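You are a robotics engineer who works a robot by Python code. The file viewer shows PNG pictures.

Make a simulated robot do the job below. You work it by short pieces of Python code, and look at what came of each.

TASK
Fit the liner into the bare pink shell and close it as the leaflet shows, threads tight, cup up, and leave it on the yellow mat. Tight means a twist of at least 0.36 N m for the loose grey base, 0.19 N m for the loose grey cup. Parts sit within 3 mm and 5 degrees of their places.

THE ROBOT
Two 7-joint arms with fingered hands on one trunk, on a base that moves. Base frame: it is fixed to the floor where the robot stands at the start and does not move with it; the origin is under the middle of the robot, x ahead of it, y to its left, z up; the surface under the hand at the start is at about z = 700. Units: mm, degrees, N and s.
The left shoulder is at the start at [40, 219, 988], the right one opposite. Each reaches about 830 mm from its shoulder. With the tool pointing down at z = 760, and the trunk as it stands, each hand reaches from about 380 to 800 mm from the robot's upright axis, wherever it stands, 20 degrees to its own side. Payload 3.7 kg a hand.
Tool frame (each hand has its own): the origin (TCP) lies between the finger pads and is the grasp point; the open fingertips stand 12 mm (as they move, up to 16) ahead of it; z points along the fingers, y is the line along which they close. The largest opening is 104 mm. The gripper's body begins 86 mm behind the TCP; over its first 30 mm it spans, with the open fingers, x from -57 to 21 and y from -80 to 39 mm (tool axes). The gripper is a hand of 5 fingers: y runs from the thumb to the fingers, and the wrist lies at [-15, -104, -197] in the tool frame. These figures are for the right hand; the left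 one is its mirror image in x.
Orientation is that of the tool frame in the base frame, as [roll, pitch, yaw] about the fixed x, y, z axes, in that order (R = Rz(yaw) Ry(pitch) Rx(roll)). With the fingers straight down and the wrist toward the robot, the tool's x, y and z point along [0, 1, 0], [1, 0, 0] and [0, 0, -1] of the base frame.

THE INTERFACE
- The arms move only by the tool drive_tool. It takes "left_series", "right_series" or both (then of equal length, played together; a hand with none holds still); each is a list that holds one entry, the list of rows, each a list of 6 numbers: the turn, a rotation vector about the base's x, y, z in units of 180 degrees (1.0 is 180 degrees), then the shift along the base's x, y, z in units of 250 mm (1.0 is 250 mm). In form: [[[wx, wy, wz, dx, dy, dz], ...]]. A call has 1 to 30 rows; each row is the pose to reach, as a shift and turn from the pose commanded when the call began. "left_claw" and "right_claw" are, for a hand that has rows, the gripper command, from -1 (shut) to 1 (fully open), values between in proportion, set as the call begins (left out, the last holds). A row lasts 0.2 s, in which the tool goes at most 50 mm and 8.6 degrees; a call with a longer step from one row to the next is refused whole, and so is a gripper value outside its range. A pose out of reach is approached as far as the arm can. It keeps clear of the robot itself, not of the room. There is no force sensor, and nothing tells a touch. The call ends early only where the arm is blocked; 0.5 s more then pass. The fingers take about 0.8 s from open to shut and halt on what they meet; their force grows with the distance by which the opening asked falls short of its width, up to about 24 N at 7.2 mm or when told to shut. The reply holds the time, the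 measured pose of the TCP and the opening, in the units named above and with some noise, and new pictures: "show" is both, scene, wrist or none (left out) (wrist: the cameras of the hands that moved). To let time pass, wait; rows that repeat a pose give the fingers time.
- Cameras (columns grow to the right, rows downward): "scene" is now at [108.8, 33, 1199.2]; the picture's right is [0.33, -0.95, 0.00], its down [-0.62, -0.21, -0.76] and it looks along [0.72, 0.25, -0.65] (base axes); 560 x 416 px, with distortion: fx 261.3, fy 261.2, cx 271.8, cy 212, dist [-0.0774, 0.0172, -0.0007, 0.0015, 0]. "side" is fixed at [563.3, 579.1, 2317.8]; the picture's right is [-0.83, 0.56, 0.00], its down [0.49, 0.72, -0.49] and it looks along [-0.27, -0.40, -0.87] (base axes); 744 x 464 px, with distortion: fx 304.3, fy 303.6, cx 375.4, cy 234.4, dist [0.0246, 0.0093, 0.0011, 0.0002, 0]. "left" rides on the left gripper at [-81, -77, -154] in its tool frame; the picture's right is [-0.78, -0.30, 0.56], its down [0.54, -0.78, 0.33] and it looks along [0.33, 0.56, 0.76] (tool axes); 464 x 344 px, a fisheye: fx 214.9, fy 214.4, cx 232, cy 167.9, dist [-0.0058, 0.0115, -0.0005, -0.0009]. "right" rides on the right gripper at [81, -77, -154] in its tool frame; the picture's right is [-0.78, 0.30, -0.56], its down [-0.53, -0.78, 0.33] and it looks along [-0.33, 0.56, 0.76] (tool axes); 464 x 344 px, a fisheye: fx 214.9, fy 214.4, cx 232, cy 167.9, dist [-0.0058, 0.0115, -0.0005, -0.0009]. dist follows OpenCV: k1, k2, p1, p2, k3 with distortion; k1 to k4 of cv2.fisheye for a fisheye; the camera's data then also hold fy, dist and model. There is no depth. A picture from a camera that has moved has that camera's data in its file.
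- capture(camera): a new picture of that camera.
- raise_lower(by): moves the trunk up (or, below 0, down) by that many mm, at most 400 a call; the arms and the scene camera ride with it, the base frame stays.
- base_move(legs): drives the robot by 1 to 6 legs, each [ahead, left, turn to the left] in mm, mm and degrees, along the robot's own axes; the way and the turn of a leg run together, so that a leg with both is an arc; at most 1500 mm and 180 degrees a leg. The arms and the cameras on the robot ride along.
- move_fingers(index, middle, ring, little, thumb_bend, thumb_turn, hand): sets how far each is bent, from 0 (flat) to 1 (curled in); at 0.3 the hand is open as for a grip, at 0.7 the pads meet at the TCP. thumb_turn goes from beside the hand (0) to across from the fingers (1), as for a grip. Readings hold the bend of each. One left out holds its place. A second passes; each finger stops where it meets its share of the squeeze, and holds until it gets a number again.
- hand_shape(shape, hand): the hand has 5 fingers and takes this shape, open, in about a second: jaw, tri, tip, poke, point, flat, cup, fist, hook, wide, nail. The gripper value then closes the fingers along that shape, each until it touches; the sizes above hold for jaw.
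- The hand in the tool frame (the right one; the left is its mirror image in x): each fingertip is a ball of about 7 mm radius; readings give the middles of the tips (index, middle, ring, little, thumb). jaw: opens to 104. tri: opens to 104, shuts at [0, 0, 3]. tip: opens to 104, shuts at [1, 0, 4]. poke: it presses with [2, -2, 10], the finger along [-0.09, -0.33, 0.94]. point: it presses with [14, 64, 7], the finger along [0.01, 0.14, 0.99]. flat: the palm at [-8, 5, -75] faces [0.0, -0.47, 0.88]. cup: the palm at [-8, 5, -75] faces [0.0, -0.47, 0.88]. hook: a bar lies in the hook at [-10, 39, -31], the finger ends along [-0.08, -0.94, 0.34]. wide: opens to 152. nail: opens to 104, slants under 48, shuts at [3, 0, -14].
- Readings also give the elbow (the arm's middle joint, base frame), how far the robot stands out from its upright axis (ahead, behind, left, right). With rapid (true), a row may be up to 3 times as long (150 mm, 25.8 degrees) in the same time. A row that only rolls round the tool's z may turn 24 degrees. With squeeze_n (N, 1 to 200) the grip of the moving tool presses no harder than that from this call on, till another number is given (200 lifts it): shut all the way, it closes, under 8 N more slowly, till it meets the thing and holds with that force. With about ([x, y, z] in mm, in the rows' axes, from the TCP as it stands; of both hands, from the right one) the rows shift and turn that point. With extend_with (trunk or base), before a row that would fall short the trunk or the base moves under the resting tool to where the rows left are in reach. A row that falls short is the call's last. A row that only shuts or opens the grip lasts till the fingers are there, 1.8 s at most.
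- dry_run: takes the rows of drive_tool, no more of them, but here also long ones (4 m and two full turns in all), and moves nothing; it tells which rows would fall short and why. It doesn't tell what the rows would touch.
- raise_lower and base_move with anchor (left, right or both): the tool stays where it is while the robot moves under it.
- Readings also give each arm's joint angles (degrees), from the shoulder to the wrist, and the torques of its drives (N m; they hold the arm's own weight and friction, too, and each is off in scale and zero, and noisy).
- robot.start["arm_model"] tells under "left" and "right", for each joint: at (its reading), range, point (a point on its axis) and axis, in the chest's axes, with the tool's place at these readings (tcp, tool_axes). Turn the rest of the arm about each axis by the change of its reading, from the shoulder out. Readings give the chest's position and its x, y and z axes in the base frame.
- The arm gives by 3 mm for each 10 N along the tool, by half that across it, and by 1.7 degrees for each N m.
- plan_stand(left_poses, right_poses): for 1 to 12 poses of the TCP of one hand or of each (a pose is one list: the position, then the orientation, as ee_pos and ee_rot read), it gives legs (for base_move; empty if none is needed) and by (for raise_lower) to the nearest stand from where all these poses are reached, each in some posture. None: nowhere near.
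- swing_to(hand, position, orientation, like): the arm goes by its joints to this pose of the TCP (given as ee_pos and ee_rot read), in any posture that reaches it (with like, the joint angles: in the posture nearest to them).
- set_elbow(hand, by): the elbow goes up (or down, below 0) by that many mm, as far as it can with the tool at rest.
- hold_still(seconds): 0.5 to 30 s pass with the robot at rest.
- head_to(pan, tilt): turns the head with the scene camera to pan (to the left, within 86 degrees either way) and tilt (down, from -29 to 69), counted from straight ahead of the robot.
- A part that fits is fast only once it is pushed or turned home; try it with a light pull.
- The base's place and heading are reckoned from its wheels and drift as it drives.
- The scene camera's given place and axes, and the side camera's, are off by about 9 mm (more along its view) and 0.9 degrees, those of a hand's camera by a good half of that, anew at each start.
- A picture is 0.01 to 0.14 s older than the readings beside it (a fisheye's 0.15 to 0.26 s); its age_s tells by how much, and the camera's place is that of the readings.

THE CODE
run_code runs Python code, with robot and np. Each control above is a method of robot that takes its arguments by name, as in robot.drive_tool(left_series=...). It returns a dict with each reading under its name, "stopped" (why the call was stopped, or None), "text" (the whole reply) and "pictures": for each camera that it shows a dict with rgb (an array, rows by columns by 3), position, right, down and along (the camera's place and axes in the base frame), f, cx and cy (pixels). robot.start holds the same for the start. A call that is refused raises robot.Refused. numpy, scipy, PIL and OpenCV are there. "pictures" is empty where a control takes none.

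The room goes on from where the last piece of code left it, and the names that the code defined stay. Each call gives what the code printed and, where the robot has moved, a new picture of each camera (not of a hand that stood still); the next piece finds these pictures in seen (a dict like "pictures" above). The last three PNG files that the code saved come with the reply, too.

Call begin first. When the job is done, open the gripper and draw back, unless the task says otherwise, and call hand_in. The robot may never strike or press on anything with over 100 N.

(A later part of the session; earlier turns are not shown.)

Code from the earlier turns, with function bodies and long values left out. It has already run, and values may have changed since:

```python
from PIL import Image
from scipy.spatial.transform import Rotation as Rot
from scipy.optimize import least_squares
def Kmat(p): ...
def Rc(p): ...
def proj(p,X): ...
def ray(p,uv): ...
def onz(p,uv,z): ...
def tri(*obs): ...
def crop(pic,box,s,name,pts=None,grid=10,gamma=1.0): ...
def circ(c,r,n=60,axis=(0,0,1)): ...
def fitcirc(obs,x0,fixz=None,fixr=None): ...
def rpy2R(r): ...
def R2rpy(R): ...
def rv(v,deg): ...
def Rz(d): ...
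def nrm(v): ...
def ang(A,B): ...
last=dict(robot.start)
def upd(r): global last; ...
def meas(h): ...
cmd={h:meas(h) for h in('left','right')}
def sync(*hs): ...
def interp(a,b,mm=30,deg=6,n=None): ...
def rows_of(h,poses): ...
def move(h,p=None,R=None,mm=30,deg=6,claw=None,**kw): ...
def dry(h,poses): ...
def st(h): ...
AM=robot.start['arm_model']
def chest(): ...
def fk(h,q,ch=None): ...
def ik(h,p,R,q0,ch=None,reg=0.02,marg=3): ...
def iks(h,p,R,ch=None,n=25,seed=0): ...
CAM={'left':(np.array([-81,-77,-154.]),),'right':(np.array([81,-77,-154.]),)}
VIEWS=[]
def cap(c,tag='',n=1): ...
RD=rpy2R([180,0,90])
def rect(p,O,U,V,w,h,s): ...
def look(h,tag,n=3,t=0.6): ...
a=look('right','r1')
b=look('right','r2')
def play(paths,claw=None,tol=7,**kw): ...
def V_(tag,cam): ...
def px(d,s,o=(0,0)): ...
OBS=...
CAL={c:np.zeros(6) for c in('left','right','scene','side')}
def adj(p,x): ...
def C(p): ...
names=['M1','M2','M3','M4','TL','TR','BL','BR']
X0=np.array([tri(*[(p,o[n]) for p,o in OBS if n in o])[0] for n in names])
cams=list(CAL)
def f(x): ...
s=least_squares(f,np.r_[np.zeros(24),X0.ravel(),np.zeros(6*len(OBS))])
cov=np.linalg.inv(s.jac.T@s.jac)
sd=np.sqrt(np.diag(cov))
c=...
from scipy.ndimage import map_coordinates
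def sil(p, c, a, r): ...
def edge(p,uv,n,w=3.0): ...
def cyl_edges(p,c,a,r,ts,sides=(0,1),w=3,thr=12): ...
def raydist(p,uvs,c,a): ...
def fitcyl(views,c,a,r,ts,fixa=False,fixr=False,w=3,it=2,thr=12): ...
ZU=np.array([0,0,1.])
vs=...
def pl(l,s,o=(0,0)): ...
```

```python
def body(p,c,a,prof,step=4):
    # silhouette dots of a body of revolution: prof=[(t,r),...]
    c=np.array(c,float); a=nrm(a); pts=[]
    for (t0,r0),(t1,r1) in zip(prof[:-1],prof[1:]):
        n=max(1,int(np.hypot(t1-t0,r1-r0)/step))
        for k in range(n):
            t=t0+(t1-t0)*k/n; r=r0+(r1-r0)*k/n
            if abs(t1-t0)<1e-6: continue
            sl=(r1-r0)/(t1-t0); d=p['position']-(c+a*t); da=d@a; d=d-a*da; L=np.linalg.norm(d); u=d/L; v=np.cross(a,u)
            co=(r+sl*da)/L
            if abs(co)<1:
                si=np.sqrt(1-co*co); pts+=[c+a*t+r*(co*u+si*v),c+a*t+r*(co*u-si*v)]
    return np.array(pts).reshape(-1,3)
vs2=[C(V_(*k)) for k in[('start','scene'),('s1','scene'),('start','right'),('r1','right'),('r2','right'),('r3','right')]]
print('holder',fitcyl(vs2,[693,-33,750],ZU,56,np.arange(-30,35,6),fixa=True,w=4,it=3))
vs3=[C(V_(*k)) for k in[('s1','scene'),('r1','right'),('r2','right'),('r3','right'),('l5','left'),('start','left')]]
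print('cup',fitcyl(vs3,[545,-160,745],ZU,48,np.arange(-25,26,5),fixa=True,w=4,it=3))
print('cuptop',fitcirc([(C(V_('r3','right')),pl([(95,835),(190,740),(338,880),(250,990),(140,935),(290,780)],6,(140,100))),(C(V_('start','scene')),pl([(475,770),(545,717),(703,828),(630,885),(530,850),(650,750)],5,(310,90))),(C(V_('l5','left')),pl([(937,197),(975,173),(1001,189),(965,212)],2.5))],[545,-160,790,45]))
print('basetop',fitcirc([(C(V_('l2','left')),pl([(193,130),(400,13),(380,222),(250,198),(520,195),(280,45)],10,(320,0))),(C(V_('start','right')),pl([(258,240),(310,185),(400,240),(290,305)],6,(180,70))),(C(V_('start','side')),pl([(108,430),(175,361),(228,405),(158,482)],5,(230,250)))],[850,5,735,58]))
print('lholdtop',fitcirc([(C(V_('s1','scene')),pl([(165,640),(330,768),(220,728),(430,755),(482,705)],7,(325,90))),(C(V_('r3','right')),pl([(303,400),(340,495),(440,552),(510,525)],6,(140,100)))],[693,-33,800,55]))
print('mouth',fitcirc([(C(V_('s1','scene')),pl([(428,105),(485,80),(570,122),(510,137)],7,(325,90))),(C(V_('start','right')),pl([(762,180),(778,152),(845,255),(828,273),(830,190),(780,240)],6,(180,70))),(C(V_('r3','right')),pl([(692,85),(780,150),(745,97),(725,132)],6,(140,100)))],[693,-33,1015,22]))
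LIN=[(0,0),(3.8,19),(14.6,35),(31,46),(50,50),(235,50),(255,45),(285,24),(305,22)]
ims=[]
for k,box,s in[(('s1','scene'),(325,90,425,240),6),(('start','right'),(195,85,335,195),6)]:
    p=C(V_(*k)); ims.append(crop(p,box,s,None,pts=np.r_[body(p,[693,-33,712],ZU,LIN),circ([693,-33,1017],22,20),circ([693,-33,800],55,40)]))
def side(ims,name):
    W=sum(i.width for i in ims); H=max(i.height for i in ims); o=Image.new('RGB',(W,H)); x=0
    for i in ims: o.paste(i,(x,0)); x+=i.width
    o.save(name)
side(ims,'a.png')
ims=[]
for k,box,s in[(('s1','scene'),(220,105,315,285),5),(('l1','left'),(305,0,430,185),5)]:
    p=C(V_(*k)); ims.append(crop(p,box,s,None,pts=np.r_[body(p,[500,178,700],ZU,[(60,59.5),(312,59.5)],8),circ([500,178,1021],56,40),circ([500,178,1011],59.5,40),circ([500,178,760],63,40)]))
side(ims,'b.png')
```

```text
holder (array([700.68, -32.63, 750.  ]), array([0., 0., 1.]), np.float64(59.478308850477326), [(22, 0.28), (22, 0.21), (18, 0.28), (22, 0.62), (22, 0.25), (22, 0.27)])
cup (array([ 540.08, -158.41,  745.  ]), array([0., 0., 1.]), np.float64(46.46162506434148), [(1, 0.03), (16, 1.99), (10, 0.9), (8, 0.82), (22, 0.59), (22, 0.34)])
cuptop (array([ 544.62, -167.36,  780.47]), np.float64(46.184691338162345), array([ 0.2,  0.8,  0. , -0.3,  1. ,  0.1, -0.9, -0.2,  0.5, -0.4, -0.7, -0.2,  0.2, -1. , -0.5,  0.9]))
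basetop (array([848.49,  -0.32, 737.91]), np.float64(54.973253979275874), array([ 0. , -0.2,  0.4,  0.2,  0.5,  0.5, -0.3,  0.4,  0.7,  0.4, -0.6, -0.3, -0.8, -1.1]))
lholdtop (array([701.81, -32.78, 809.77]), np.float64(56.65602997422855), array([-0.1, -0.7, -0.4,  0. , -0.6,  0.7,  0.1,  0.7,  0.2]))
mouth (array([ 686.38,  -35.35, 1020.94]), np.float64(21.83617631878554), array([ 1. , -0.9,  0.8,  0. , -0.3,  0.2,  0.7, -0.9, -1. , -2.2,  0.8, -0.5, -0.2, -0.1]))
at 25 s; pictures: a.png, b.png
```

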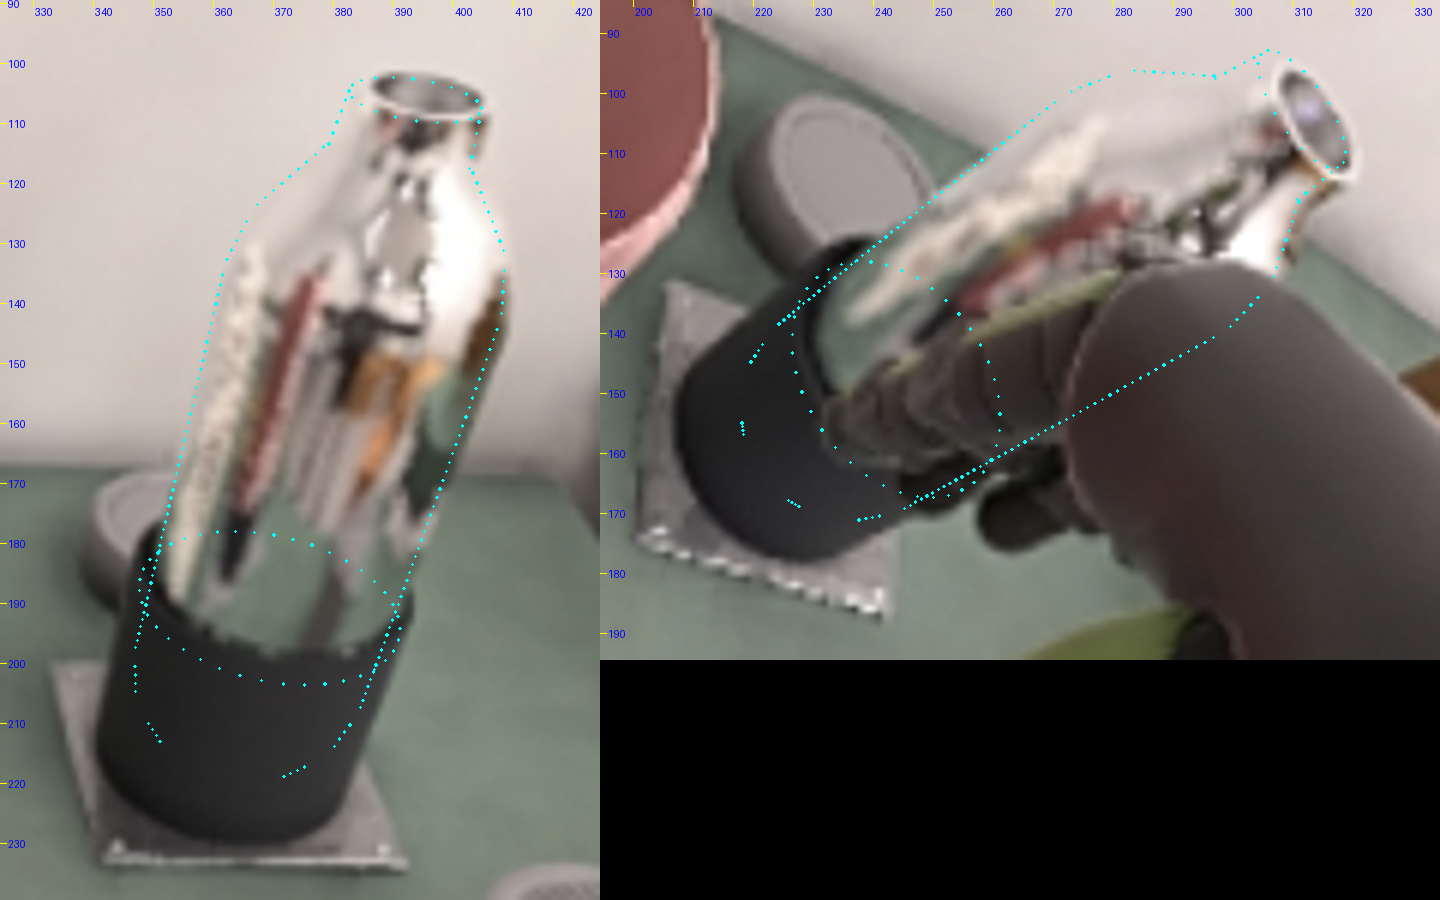

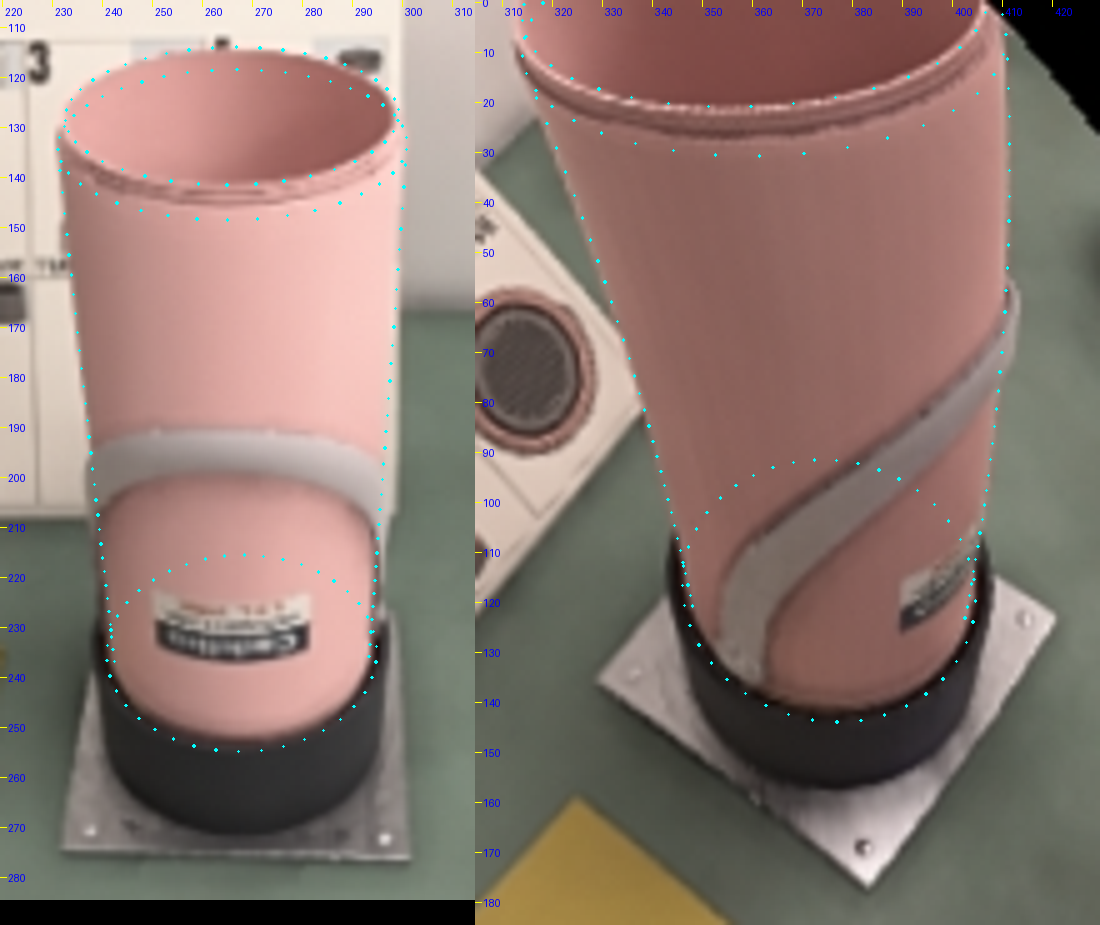

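```python
def frame(x,z):
    z=nrm(z); x=np.array(x,float); x=nrm(x-z*(x@z)); return np.array([x,np.cross(z,x),z]).T
def hd(a): return np.array([np.cos(np.radians(a)),np.sin(np.radians(a)),0])
def SIDE(a,up=1): return frame([0,0,up],hd(a))
for h,p,R in[('right',[400,-150,1000],SIDE(45)),('right',[700,-33,900],SIDE(30)),('right',[700,-33,900],SIDE(50)),('right',[700,-33,900],SIDE(10)),('left',[500,178,930],SIDE(-30,-1)),('left',[500,178,930],SIDE(0,-1)),('left',[500,178,930],SIDE(-60,-1))]:
    o=iks(h,p,R,n=16); print(h,p,R[:,2]); 
    for m,q,e in o[:4]: print('   ',round(m),q.round(),e.round())
print(dry('right',interp(cmd['right'],(np.array([400,-150,1000.]),SIDE(45)))))
```

```text
right [400, -150, 1000] [0.71 0.71 0.  ]
right [700, -33, 900] [0.87 0.5  0.  ]
    13 [  91.   15. -111.   83.   -2.  -75. -159.] [ 351. -286.  987.]
    4 [  82.   18.  -98.   83.  -10.  -74. -168.] [ 345. -297.  944.]
    3 [ 70.  17. -80.  83. 161.  71.  -2.] [ 330. -296.  885.]
    3 [ 34. -20. -10.  83. 131.  36. -59.] [ 222. -107.  755.]
right [700, -33, 900] [0.64 0.77 0.  ]
    25 [  98.   23. -122.   85.  -15.  -51. -143.] [ 338. -326. 1020.]
    21 [ 100.   21. -126.   85.  -14.  -52. -139.] [ 339. -320. 1031.]
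    3 [  78.   28.  -92.   85.  -18.  -46. -169.] [ 323. -352.  929.]
    3 [ 35. -20.   4.  85.   8. -33.  64.] [ 229. -112.  758.]
right [700, -33, 900] [0.98 0.17 0.  ]
    8 [  86.    3. -106.   69.    3.  -93. -164.] [ 357. -215.  964.]
    3 [ 72.   4. -82.  69. 161.  91.   0.] [ 343. -220.  894.]
    3 [ 42. -20. -23.  69. 106.  61. -28.] [ 251. -103.  782.]
left [500, 178, 930] [ 0.87 -0.5   0.  ]
    5 [ 105.   51. -126.  139.  -11.  -95. -157.] [ 250.  453. 1034.]
    5 [  91.   55. -110.  139.  -14.  -93. -167.] [237. 468. 986.]
    5 [ 25.  40. -36. 139. -23. -76. 147.] [160. 412. 769.]
    4 [ 10.   9. -13. 139. 160.  62. -68.] [113. 265. 685.]
left [500, 178, 930] [1. 0. 0.]
    15 [  29.   13.  -44.  127.  -59. -100.  136.] [205. 275. 725.]
    4 [ 39.  21. -54. 127. 128. 111. -37.] [239. 316. 762.]
    3 [  9. -20. -21. 127. 105.  62. -60.] [104. 104. 701.]
left [500, 178, 930] [ 0.5  -0.87  0.  ]
    13 [ 15.  59. -19. 131.  12. -29. 140.] [103. 487. 832.]
    13 [   9.   38.   -2.  131. -145.   39.  -78.] [101. 412. 746.]
    13 [   9.   32.    1.  131. -141.   43.  -86.] [104. 385. 727.]
    7 [  21.  -16.   28.  131. -138.   79. -131.] [169. 142. 710.]
right hand would fall short: row 13, 14, 15, 16, 17, 18, 19 (row 13: joint 4 at its end (1 is at the shoulder); short by 6.0 mm and 6.0 degrees; the last pose is in reach with the trunk moved by -200.0 mm; with extend_with the robot looks for a place from which the rows are in reach)
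right fingertips at the last pose, as now bent (base frame): [[444.0, -189.0, 1003.0], [445.0, -189.0, 986.0], [442.0, -192.0, 969.0], [428.0, -204.0, 954.0], [360.0, -107.0, 997.0]]
at 25 s; pictures: scene, side
```

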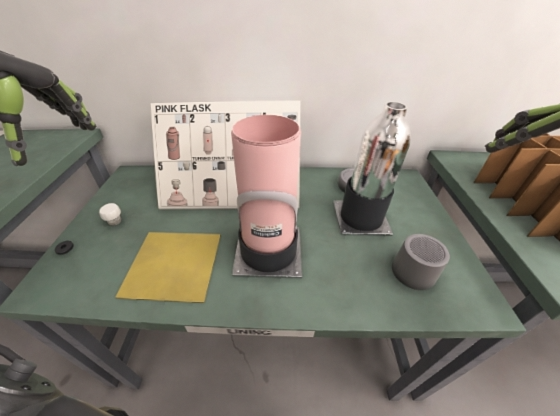

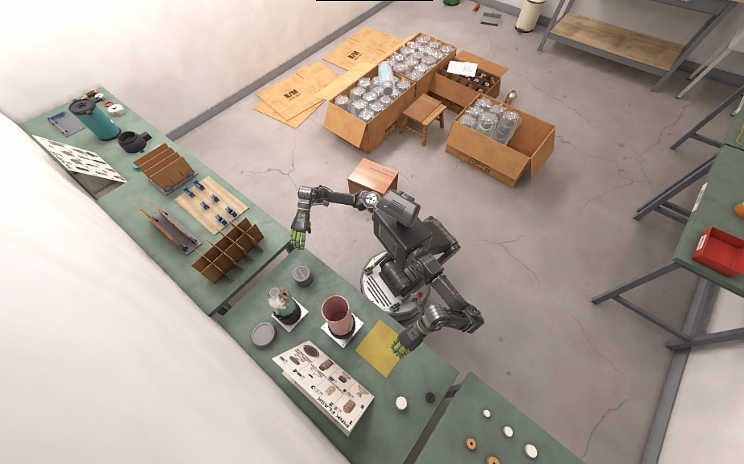

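```python
move('right',[400,-330,1090],Rz(0)@RD); st('right')
r=upd(robot.base_move(legs=[[0,0,17]])); print(r['text']); sync()
r=upd(robot.head_to(pan=0,tilt=40))
upd(robot.hold_still(seconds=0.6)); s2=cap('scene','s2',3)
def tcp_of(p):
    h=p['cam']; R=Rc(p).T@RCT[h]; u,_,vt=np.linalg.svd(R); R=u@vt
    return p['position']-R@CAM[h][0],R
RCT={h:Rot.from_matrix([Rc(p)@rpy2R(p['state'][h+'_ee_rot']) for p in VIEWS if p['cam']==h]).mean().as_matrix() for h in('left','right')}
def tipdots(p,h=None):
    h=h or p['cam']; s=p['state']; t,R=tcp_of(p) if p['cam']==h else (np.array(s[h+'_ee_pos']),rpy2R(s[h+'_ee_rot']))
    T=np.array(s[h+'_fingertips'])@R.T+t
    return np.concatenate([circ(c,7,16,c-p['position']) for c in T])
ims=[]
for h,box in(('right',(180,130,280,290)),('left',(184,130,284,290))):
    p=cap(h,'t1',3); ims.append(crop(p,box,6,None,pts=tipdots(C(p)),gamma=.7))
side(ims,'a.png')
crop(s2,(0,0,560,416),2.5,'b.png',pts=None,grid=20)
```

```text
MSG ["right joints allow a turn about the tool's z of: [100.0, -30.0]"]
right pos [ 400.2 -331.6 1087.1] err [ 0.2 -1.6 -2.9] rerr [-0.1 -0.1  0.1] w 103.6 q [111.9, 62.9, -54.5, 102.8, -92.1, 112.9, -142.8] tq [8.8, -3.71, 3.57, -1.48, -0.58, -0.81, -0.03]
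time: 29.3
left_ee_pos: [188.3, 524.9, 1042.6]
left_ee_rot: [-179.9, 0.2, 106.9]
left_width: 103.5
left_shape: jaw
left_bend: [0.3, 0.3, 0.3, 0.3, 0.3, 0.97]
left_fingertips: [[-6.0, 58.2, 2.4], [10.3, 58.9, 3.2], [28.3, 59.8, 0.0], [43.3, 57.3, -19.3], [-0.1, -58.7, 1.3]]
left_joint angles: [14.4, 92.7, 37.5, 106.4, 96.6, -103.6, 18.8]
left_joint torques: [3.81, 12.92, 4.78, -1.44, -0.21, 0.82, 0.01]
left_elbow: [-106.3, 524.5, 1018.2]
right_ee_pos: [478.4, -202.0, 1088.3]
right_ee_rot: [-179.8, 0.0, 106.8]
right_width: 103.6
right_shape: jaw
right_bend: [0.3, 0.3, 0.3, 0.3, 0.3, 0.97]
right_fingertips: [[5.7, 57.6, 2.9], [-11.3, 59.2, 4.3], [-27.1, 59.1, -1.0], [-42.4, 57.1, -19.2], [0.1, -59.2, 1.9]]
right_joint angles: [111.9, 62.9, -54.5, 102.8, -92.1, 113.0, -142.8]
right_joint torques: [8.95, -2.87, 3.88, -0.96, -0.49, -0.84, -0.05]
right_elbow: [319.1, -420.7, 1058.8]
trunk travel left (down, up): [-225.0, 247.0]
robot x, y, heading: [-2.9, -1.2, 16.6]
stands out: [477.0, 429.0, 597.0, 569.0]
chest position: [-0.1, -0.3, 987.8]
chest axes: [[0.958, 0.2866, 0.0001], [-0.2866, 0.958, -0.0003], [-0.0002, 0.0003, 1.0]]
head pan, tilt: [19.0, 40.8]
at 31 s; pictures: scene, right, left, side, a.png, b.png
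```

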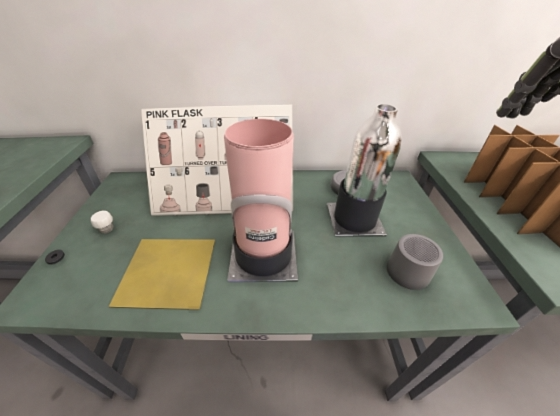

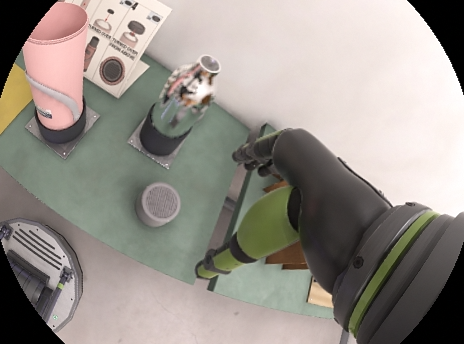

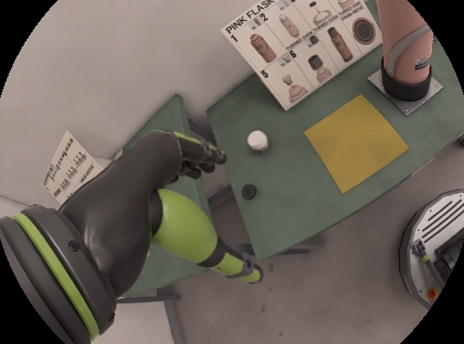

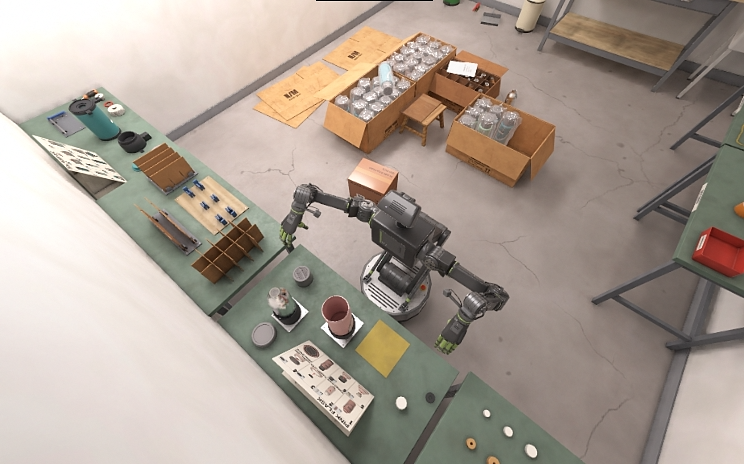

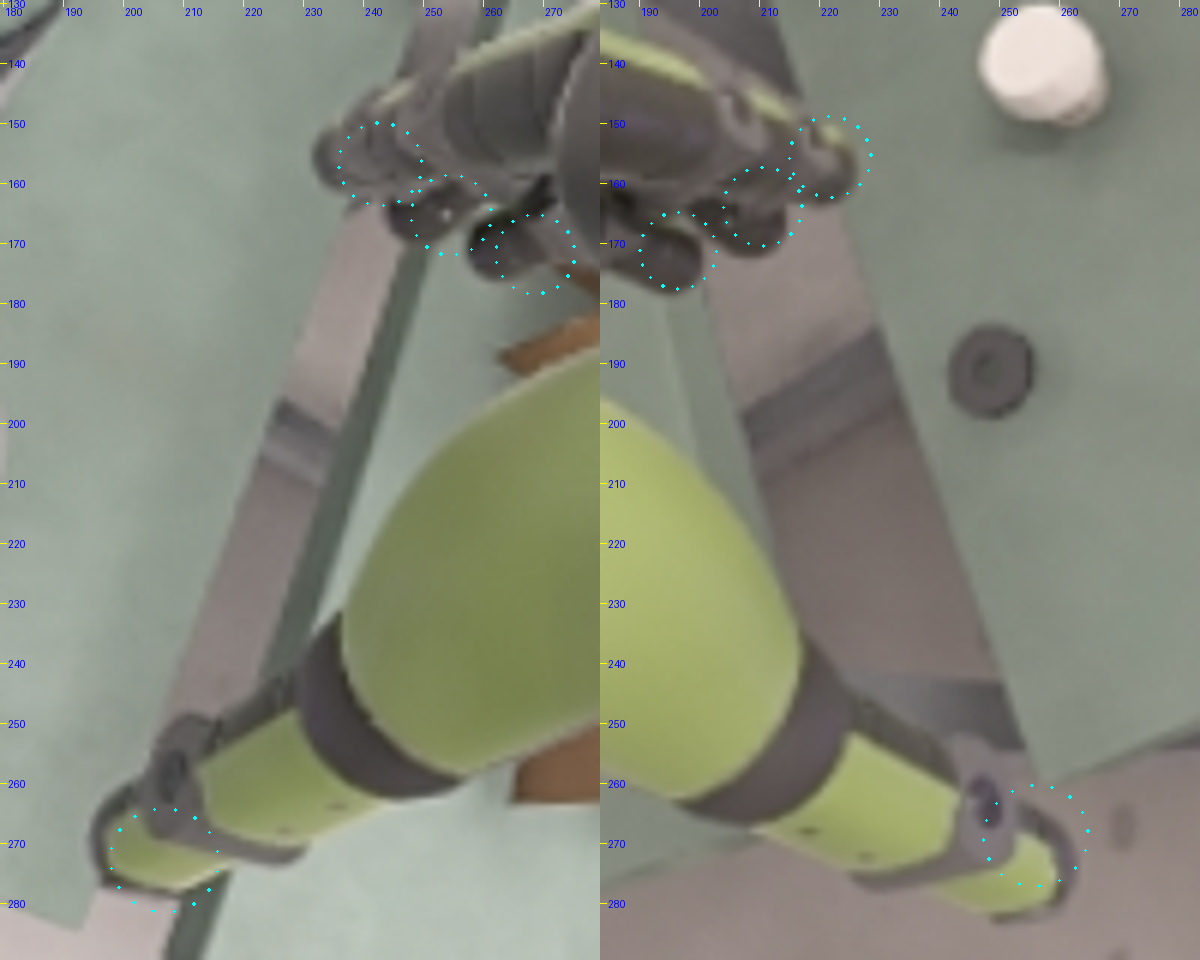

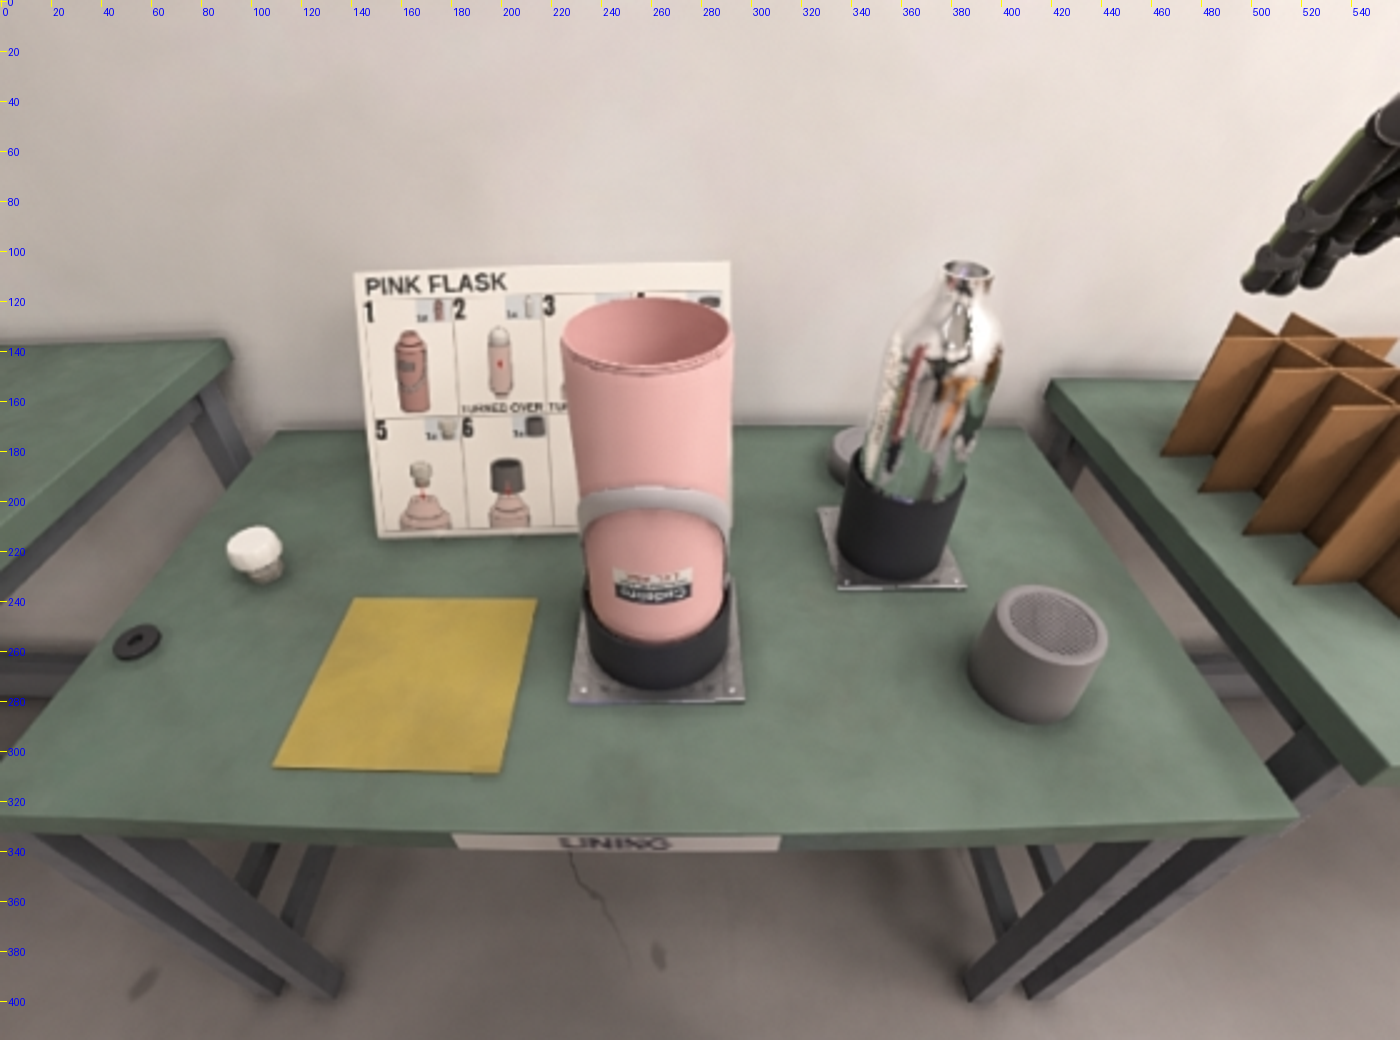

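```python
H0=17.
def T(u,v,z): return Rz(H0)@np.array([u,v,z],float)
def toT(p): return Rz(-H0)@np.array(p,float)
SH=np.array([500.,178.5,0]); LH=np.array([701.,-32.7,0]); CUP=np.array([543.,-164,0]); LID=np.array([848.5,0,0]); TZ=702.
OB={'shell':(SH,62,1022),'liner':(LH+[-7,-2,0],56,1021),'lholder':(LH,60,812),'cup':(CUP,50,782),'lid':(LID,60,740),'stop':(np.array([455,630,0.]),25,750)}
def armpts(h,q,ch=None):
    p,R,pts,ax=fk(h,q,ch); m=1 if h=='right' else -1; out=[]
    for t in np.linspace(0.3,1,5): out.append(('upper',pts[1]+(pts[3]-pts[1])*t,62))
    for t in np.linspace(0,1,7): out.append(('fore',pts[3]+(pts[5]-pts[3])*t,55))
    for c,r in[([-15,-104,-197],50),([-15,-70,-152],45),([-15,-40,-112],42),([-15,0,-85],30)]: out.append(('hand',p+R@(np.array(c)*[m,1,1]),r))
    out.append(('cam',p+R@np.array([81*m,-77,-154]),28))
    for c in[[10,80,-10],[-45,80,-25],[10,60,-50],[-45,60,-55],[0,-80,-10],[0,-65,-60]]: out.append(('fing',p+R@(np.array(c)*[m,1,1]),12))
    return out
def clear(h,q,ch=None,skip=(),parts=None):
    best=(1e9,'','')
    for n,c,r in armpts(h,q,ch):
        if parts and n not in parts: continue
        t=toT(c); L=[]
        for k,(o,R_,z) in OB.items():
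            if k in skip: continue
            d=np.hypot(*(c-o)[:2])-R_; e=c[2]-z
            L.append(((np.hypot(max(d,0),max(e,0)) if max(d,e)>0 else max(d,e))-r,n,k))
        def box(lo,hi): return np.linalg.norm(np.maximum(np.maximum(np.array(lo)-t,t-np.array(hi)),0))-r
        L+=[(box([340,-500,660],[950,610,TZ]),n,'table'),(box([380,-1800,700],[950,-530,930]),n,'tableR'),(box([340,640,600],[950,2000,820]),n,'tableL'),(950-t[0]-r,n,'wall')]
        a=np.array([680,0,703.]); b=np.array([838,0,962.]); tt=np.array([t[0],0,t[2]]); s_=np.clip((tt-a)@(b-a)/((b-a)@(b-a)),0,1)
        L.append((np.hypot(np.linalg.norm(tt-a-s_*(b-a)),max(0,-62-t[1],t[1]-360))-r,n,'leaflet'))
        best=min([best]+L)
    return round(best[0]),best[1],best[2]
def follow(h,q,poses,ch=None,skip=(),verbose=False):
    rg=np.array(AM[h]['range']); mm=1e9; cl=(1e9,); Q=[]
    for p,R in poses:
        q,e,pts=ik(h,p,R,q,ch,marg=1); Q.append(q)
        if e>1: return None,-1,cl,Q
        mm=min(mm,np.minimum(q-rg[:,0],rg[:,1]-q).min()); cl=min(cl,clear(h,q,ch,skip))
    return q,mm,cl,Q
def WS(h,b,up):
    # side grasp with the wrist axis heading b (table frame); up=1 thumb up
    m=1 if h=='right' else -1
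    return SIDE(H0+b+37*m*up,m*up)
for b in(0,20,40):
  for up in(1,-1):
    R0=WS('right',b,up); ax=hd(H0+b); p0=LH+[0,0,880]
    path=interp((p0,R0),(p0+[0,0,150],R0),50)+[(p0+[0,0,150],rv(ax,-up*a)@R0) for a in np.arange(10,181,10)]; R1=path[-1][1]; path+=interp(path[-1],(LH+[0,0,850],R1),50)
    print('b',b,'up',up)
    for m,q,e in iks('right',p0,R0,n=14)[:6]:
        q1,mm,cl,Q=follow('right',q,path,skip=('liner','lholder'))
        if q1 is not None: print('   ',q.round(),e.round(),'->',q1.round(),round(mm),cl)
```

```text
b 0 up 1
    [ 45.  47. -51. 100. -19. -41. 168.] [ 327. -366.  836.] -> [  92.   42. -115.  101.  -17.  -62.   28.] 9 (34, 'cam', 'cup')
b 0 up -1
    [ 31.  13. -16. 103. -10. -43. -63.] [ 288. -214.  731.] -> [ 30. -19.  30.  97.  27. -40.  38.] 1 (-2, 'fore', 'cup')
    [  30.  -20.   14.  103.    4.  -41. -117.] [232. -53. 739.] -> [ 30. -19.  30.  97.  27. -40.  38.] 1 (-2, 'fore', 'cup')
b 20 up 1
    [ 33.   3.  20.  90.  52. -51.  41.] [ 286. -168.  731.] -> [ 35.  40. -33.  99.  15. -21. -56.] 27 (-24, 'cam', 'cup')
b 20 up -1
    [ 56.  52. -61. 101.  -9. -23. -11.] [ 340. -380.  879.] -> [ 34.  42. -29.  87.  54. -10.  86.] 40 (-5, 'fore', 'cup')
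    [  29.   18.   -6.  101.   38.  -38. -102.] [ 284. -243.  731.] -> [ 50. -21.  59.  87.  35. -73.   9.] 1 (-7, 'fore', 'cup')
    [ 102.   51. -124.  101.  -37.  -37.   46.] [ 371. -366. 1021.] -> [ 41.  48. -44.  87.   4.  -5. 145.] 17 (-2, 'fore', 'cup')
    [  37.  -20.   30.  101.   34.  -64. -145.] [260. -52. 756.] -> [ 50. -21.  59.  87.  35. -73.   9.] 1 (-8, 'fore', 'cup')
b 40 up 1
    [ 40.  21.   5.  69.  88. -56.  26.] [ 332. -251.  775.] -> [  31.   30.  -10.   88.   91.  -39. -140.] 32 (-38, 'cam', 'cup')
b 40 up -1
    [  33.   25.   -3.   90.   82.  -47. -134.] [ 305. -280.  757.] -> [ 40.  12.  18.  66.  78. -64.  20.] 35 (-20, 'fore', 'cup')
    [  54.  -20.   55.   90.   37.  -94. -162.] [317. -40. 818.] -> [ 80. -11. 104.  66.   0. -97. -19.] 4 (14, 'fore', 'cup')
at 31 s; pictures: none, as the robot has not moved
```

```python
b=-5; R0=WS('right',b,-1); ax=hd(H0+b); p0=LH+[0,0,850]
pre=p0-110*R0[:,2]
path=interp((pre,R0),(p0,R0),30)+interp((p0,R0),(p0+[0,0,210],R0),50)+[(p0+[0,0,210],rv(ax,a)@R0) for a in np.arange(10,181,10)]; R1=path[-1][1]; path+=interp(path[-1],(LH+[0,0,877],R1),50)
for q0 in([100,45,-124,100,-35,-45,46],[80,45,-100,100,-25,-45,20],[110,35,-135,100,-35,-55,55]):
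    q,e,pts=ik('right',pre,R0,q0); q1,mm,cl,Q=follow('right',q,path,skip=('liner','lholder'))
    print(q.round(),pts[3].round(),None if q1 is None else q1.round(),mm,cl)
def swingcheck(h,q1,q0=None,ch=None,skip=()):
    q0=np.array(last[h+'_joint angles']) if q0 is None else q0
    for t in np.linspace(0,1,9):
        q=q0+(np.array(q1)-q0)*t; print(round(t,2),toT(fk(h,q,ch)[0]).round(),clear(h,q,ch,skip))
pa=T(600,-250,1180)
q,e,pts=ik('right',pa,R0,[110,35,-125,100,-35,-45,46]); print(q,e,pts[3]); swingcheck('right',q)
```

```text
[  96.   29. -122.  114.   -8.  -90.   28.] [ 415. -253. 1005.] [ 47.  46. -54. 101. -22. -49. 171.] 1.0 (26, 'fore', 'cup')
[ 77.  35. -99. 114. -17. -86.  11.] [ 401. -284.  924.] [ 32.  33. -29. 101. -19. -42. 146.] 25.600397403889843 (18, 'fore', 'cup')
[ 103.   24. -131.  114.   -2.  -91.   37.] [ 413. -229. 1042.] [ 47.  46. -54. 101. -22. -49. 171.] 1.0 (26, 'fore', 'cup')
[ 154.05   34.9  -135.45  105.14   40.11  -50.56   10.78] 0.09927269620672148 [ 275.11 -326.57 1222.66]
0.0 [ 398. -336. 1088.] (149, 'fing', 'liner')
0.12 [ 409. -214. 1103.] (125, 'fing', 'liner')
0.25 [ 391. -108. 1139.] (126, 'fing', 'shell')
0.38 [ 381.  -37. 1194.] (104, 'fing', 'shell')
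0.5 [ 405.   -4. 1250.] (131, 'fing', 'shell')
0.62 [ 466.  -11. 1282.] (168, 'fing', 'shell')
0.75 [ 541.  -58. 1276.] (170, 'fing', 'shell')
0.88 [ 595. -142. 1236.] (153, 'cam', 'liner')
1.0 [ 600. -250. 1180.] (137, 'fing', 'liner')
at 31 s; pictures: none, as the robot has not moved
```

```python
path=interp((pre,R0),(p0,R0),30)+interp((p0,R0),(p0+[0,0,210],R0),50)+[(p0+[0,0,210],rv(ax,-a)@R0) for a in np.arange(10,181,10)]; R1=path[-1][1]; path+=interp(path[-1],(LH+[0,0,877],R1),50)
for q0 in([100,45,-124,100,-35,-45,46],[80,45,-100,100,-25,-45,20]):
    q,e,pts=ik('right',pre,R0,q0); q1,mm,cl,Q=follow('right',q,path,skip=('liner','lholder'))
    print(q.round(),pts[3].round(),None if q1 is None else q1.round(),mm,cl)
pa=T(590,-240,1150)
q,e,pts=ik('right',pa,R0,[105,45,-100,110,0,-55,10]); print(q,e,pts[3]); swingcheck('right',q)
def swing(h,p,R,q):
    r=upd(robot.swing_to(hand=h,position=[float(x) for x in p],orientation=[float(x) for x in R2rpy(R)],like=[float(x) for x in q])); cmd[h]=(np.array(p,float),R); st(h)
    if np.linalg.norm(meas(h)[0]-p)>7: print(r['text']); sync(h)
```

```text
[  96.   29. -122.  114.   -8.  -90.   28.] [ 415. -253. 1005.] [ 110.   37. -146.  101.  -13.  -66. -130.] 1.0 (28, 'fore', 'cup')
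[ 77.  35. -99. 114. -17. -86.  11.] [ 401. -284.  924.] [ 110.   37. -146.  101.  -13.  -66. -130.] 1.0452460788605435 (28, 'fore', 'cup')
[124.54  46.19 -98.42 110.63  30.89 -69.3   -7.92] 0.0019464916824361545 [ 349.43 -351.39 1117.84]
0.0 [ 398. -336. 1088.] (149, 'fing', 'liner')
0.12 [ 413. -217. 1109.] (127, 'fing', 'liner')
0.25 [ 395. -117. 1159.] (151, 'fing', 'shell')
0.38 [ 379.  -60. 1233.] (148, 'fing', 'shell')
0.5 [ 395.  -50. 1305.] (176, 'upper', 'tableR')
0.62 [ 451.  -76. 1343.] (179, 'upper', 'tableR')
0.75 [ 524. -124. 1325.] (183, 'cam', 'liner')
0.88 [ 581. -181. 1252.] (147, 'cam', 'liner')
1.0 [ 590. -240. 1150.] (107, 'fing', 'liner')
at 31 s; pictures: none, as the robot has not moved
```

```python
swing('right',pa,R0,q)
r=upd(robot.hand_shape(shape='wide',hand='right')); print(last['right_fingertips'],last['right_width'],last['right_bend'],last['right_elbow'])
a=look('right','r4'); cap('scene','s3',3)
print(dry('right',interp(cmd['right'],(pre+[0,0,300],R0),100,50)+interp((pre+[0,0,300],R0),(pre,R0),100)+interp((pre,R0),(p0,R0),100)+[(p0+[0,0,210],R0)]+[(p0+[0,0,210],rv(ax,-a)@R0) for a in np.arange(30,181,30)]+[(LH+[0,0,877],R1)]))
crop(a,(0,0,464,344),2.5,'a.png',grid=20)
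```

```text
code17:2: UserWarning: Gimbal lock detected. Setting third angle to zero since it is not possible to uniquely determine all angles.
  swing('right',pa,R0,q)
right pos [ 634.3  -56.3 1151.3] err [-0.09  0.71  1.3 ] rerr [-0.05 -0.09 -0.1 ] w 103.6 q [133.8, 45.1, -110.1, 110.8, 32.6, -65.2, -1.5] tq [12.38, -2.64, 5.73, -2.92, -1.05, -0.04, -0.02]
[[5.9, 82.1, -13.5], [-11.0, 82.2, -12.6], [-28.1, 80.7, -15.1], [-45.0, 74.0, -35.7], [-0.2, -83.2, -13.2]] 149.8 [0.14, 0.17, 0.15, 0.02, 0.0, 1.0] [332.9, -352.3, 1144.6]
right pos [ 634.3  -56.4 1151.4] err [-0.09  0.61  1.4 ] rerr [-0.05 -0.09 -0.1 ] w 151.5 q [133.8, 45.1, -110.1, 110.8, 32.6, -65.2, -1.5] tq [11.91, -3.16, 5.59, -3.18, -1.08, -0.14, 0.05]
every row is in reach
right fingertips at the last pose, as now bent (base frame): [[754.0, -97.0, 883.0], [755.0, -97.0, 866.0], [753.0, -101.0, 849.0], [735.0, -113.0, 831.0], [628.0, 11.0, 877.0]]
at 38 s; pictures: scene, right, side, a.png
```

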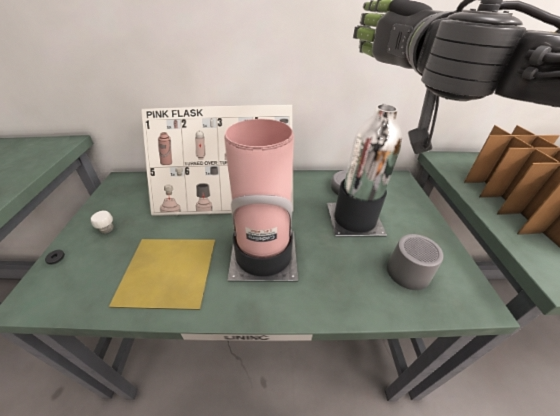

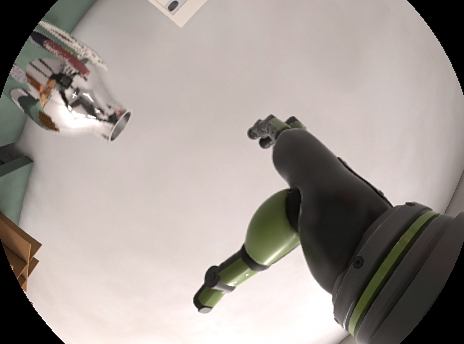

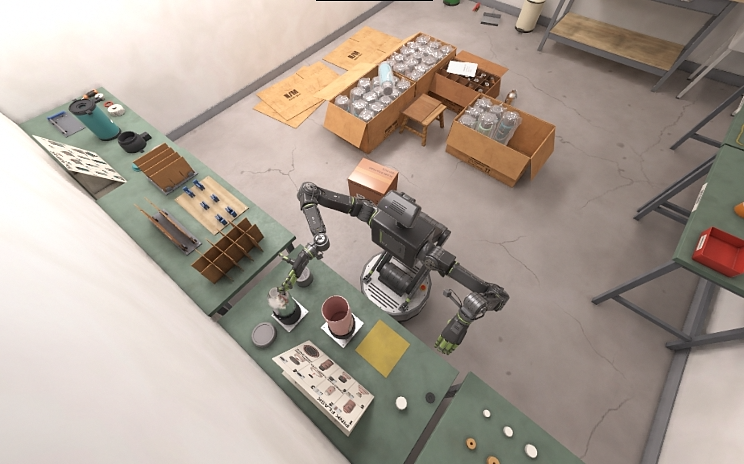

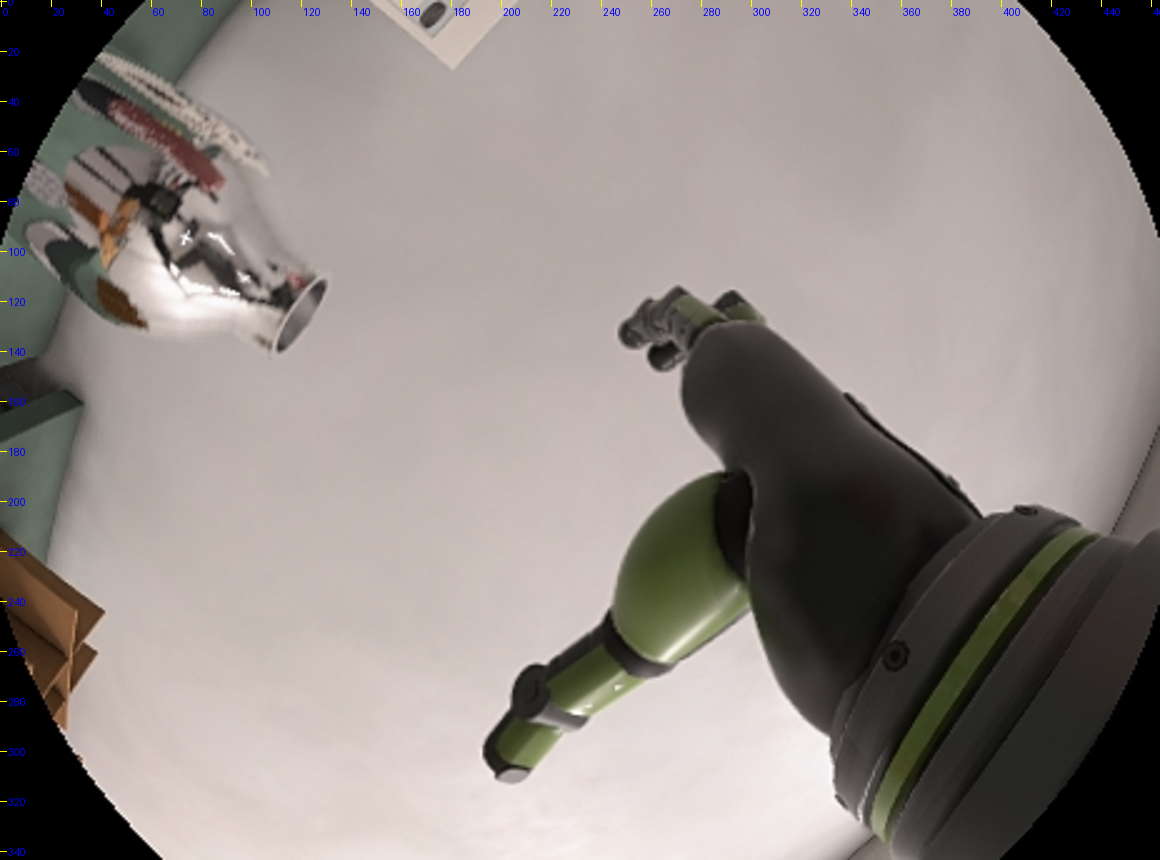

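```python
ims=[]
for a0,a1,tag in((0,-90,'r5'),(-90,-180,'r6')):
    play({'right':[(pa,rv(ax,a)@R0) for a in np.linspace(a0,a1,13)[1:]]}); p=look('right',tag); print(last['right_elbow']); ims.append(crop(p,(0,0,464,344),1.6,None,grid=0)); cap('scene','s'+tag,2)
move('right',T(560,-230,1090),WS('right',0,1)); p=look('right','r7'); ims.append(crop(p,(0,0,464,344),1.6,None,grid=0)); cap('scene','sr7',2)
side(ims[:2],'a.png'); crop(p,(0,0,464,344),2.5,'b.png',grid=20)
p=C(V_('s3','scene')); s=p['state']; crop(p,(330,0,560,200),5,'c.png',pts=np.concatenate([circ(c,r,24,c-p['position']) for n,c,r in armpts('right',s['right_joint angles']) if n in('cam','hand')]))
```

```text
MSG ["right joints allow a turn about the tool's z of: [210.0, -100.0]"]
right pos [ 636.2  -57.2 1149.8] err [ 1.81 -0.19 -0.2 ] rerr [0.06 0.22 0.  ] w 151.5 q [139.0, 46.5, -125.3, 116.1, 25.1, -61.6, -79.0] tq [11.29, -4.41, 5.42, -3.25, -1.09, -0.36, -0.05]
[316.4, -360.8, 1151.5]
MSG ["right joints allow a turn about the tool's z of: [40.0, -40.0]"]
right pos [ 633.8  -57.6 1149.5] err [-0.59 -0.59 -0.5 ] rerr [-0.07  0.07  0.2 ] w 151.5 q [149.0, 51.7, -134.6, 115.1, 27.1, -52.3, -171.4] tq [10.03, -5.36, 5.46, -3.4, -1.05, -0.33, -0.15]
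[285.0, -392.6, 1158.2]
MSG ["right joints allow a turn about the tool's z of: [50.0, -50.0]"]
right pos [ 599.9  -56.  1089.8] err [-2.88  0.22 -0.2 ] rerr [0.04 0.2  0.  ] w 151.5 q [144.8, 59.4, -135.9, 125.9, 15.2, -54.0, -167.1] tq [9.94, -6.67, 5.57, -2.6, -1.06, -0.4, -0.18]
at 46 s; pictures: scene, right, side, a.png, b.png, c.png
```

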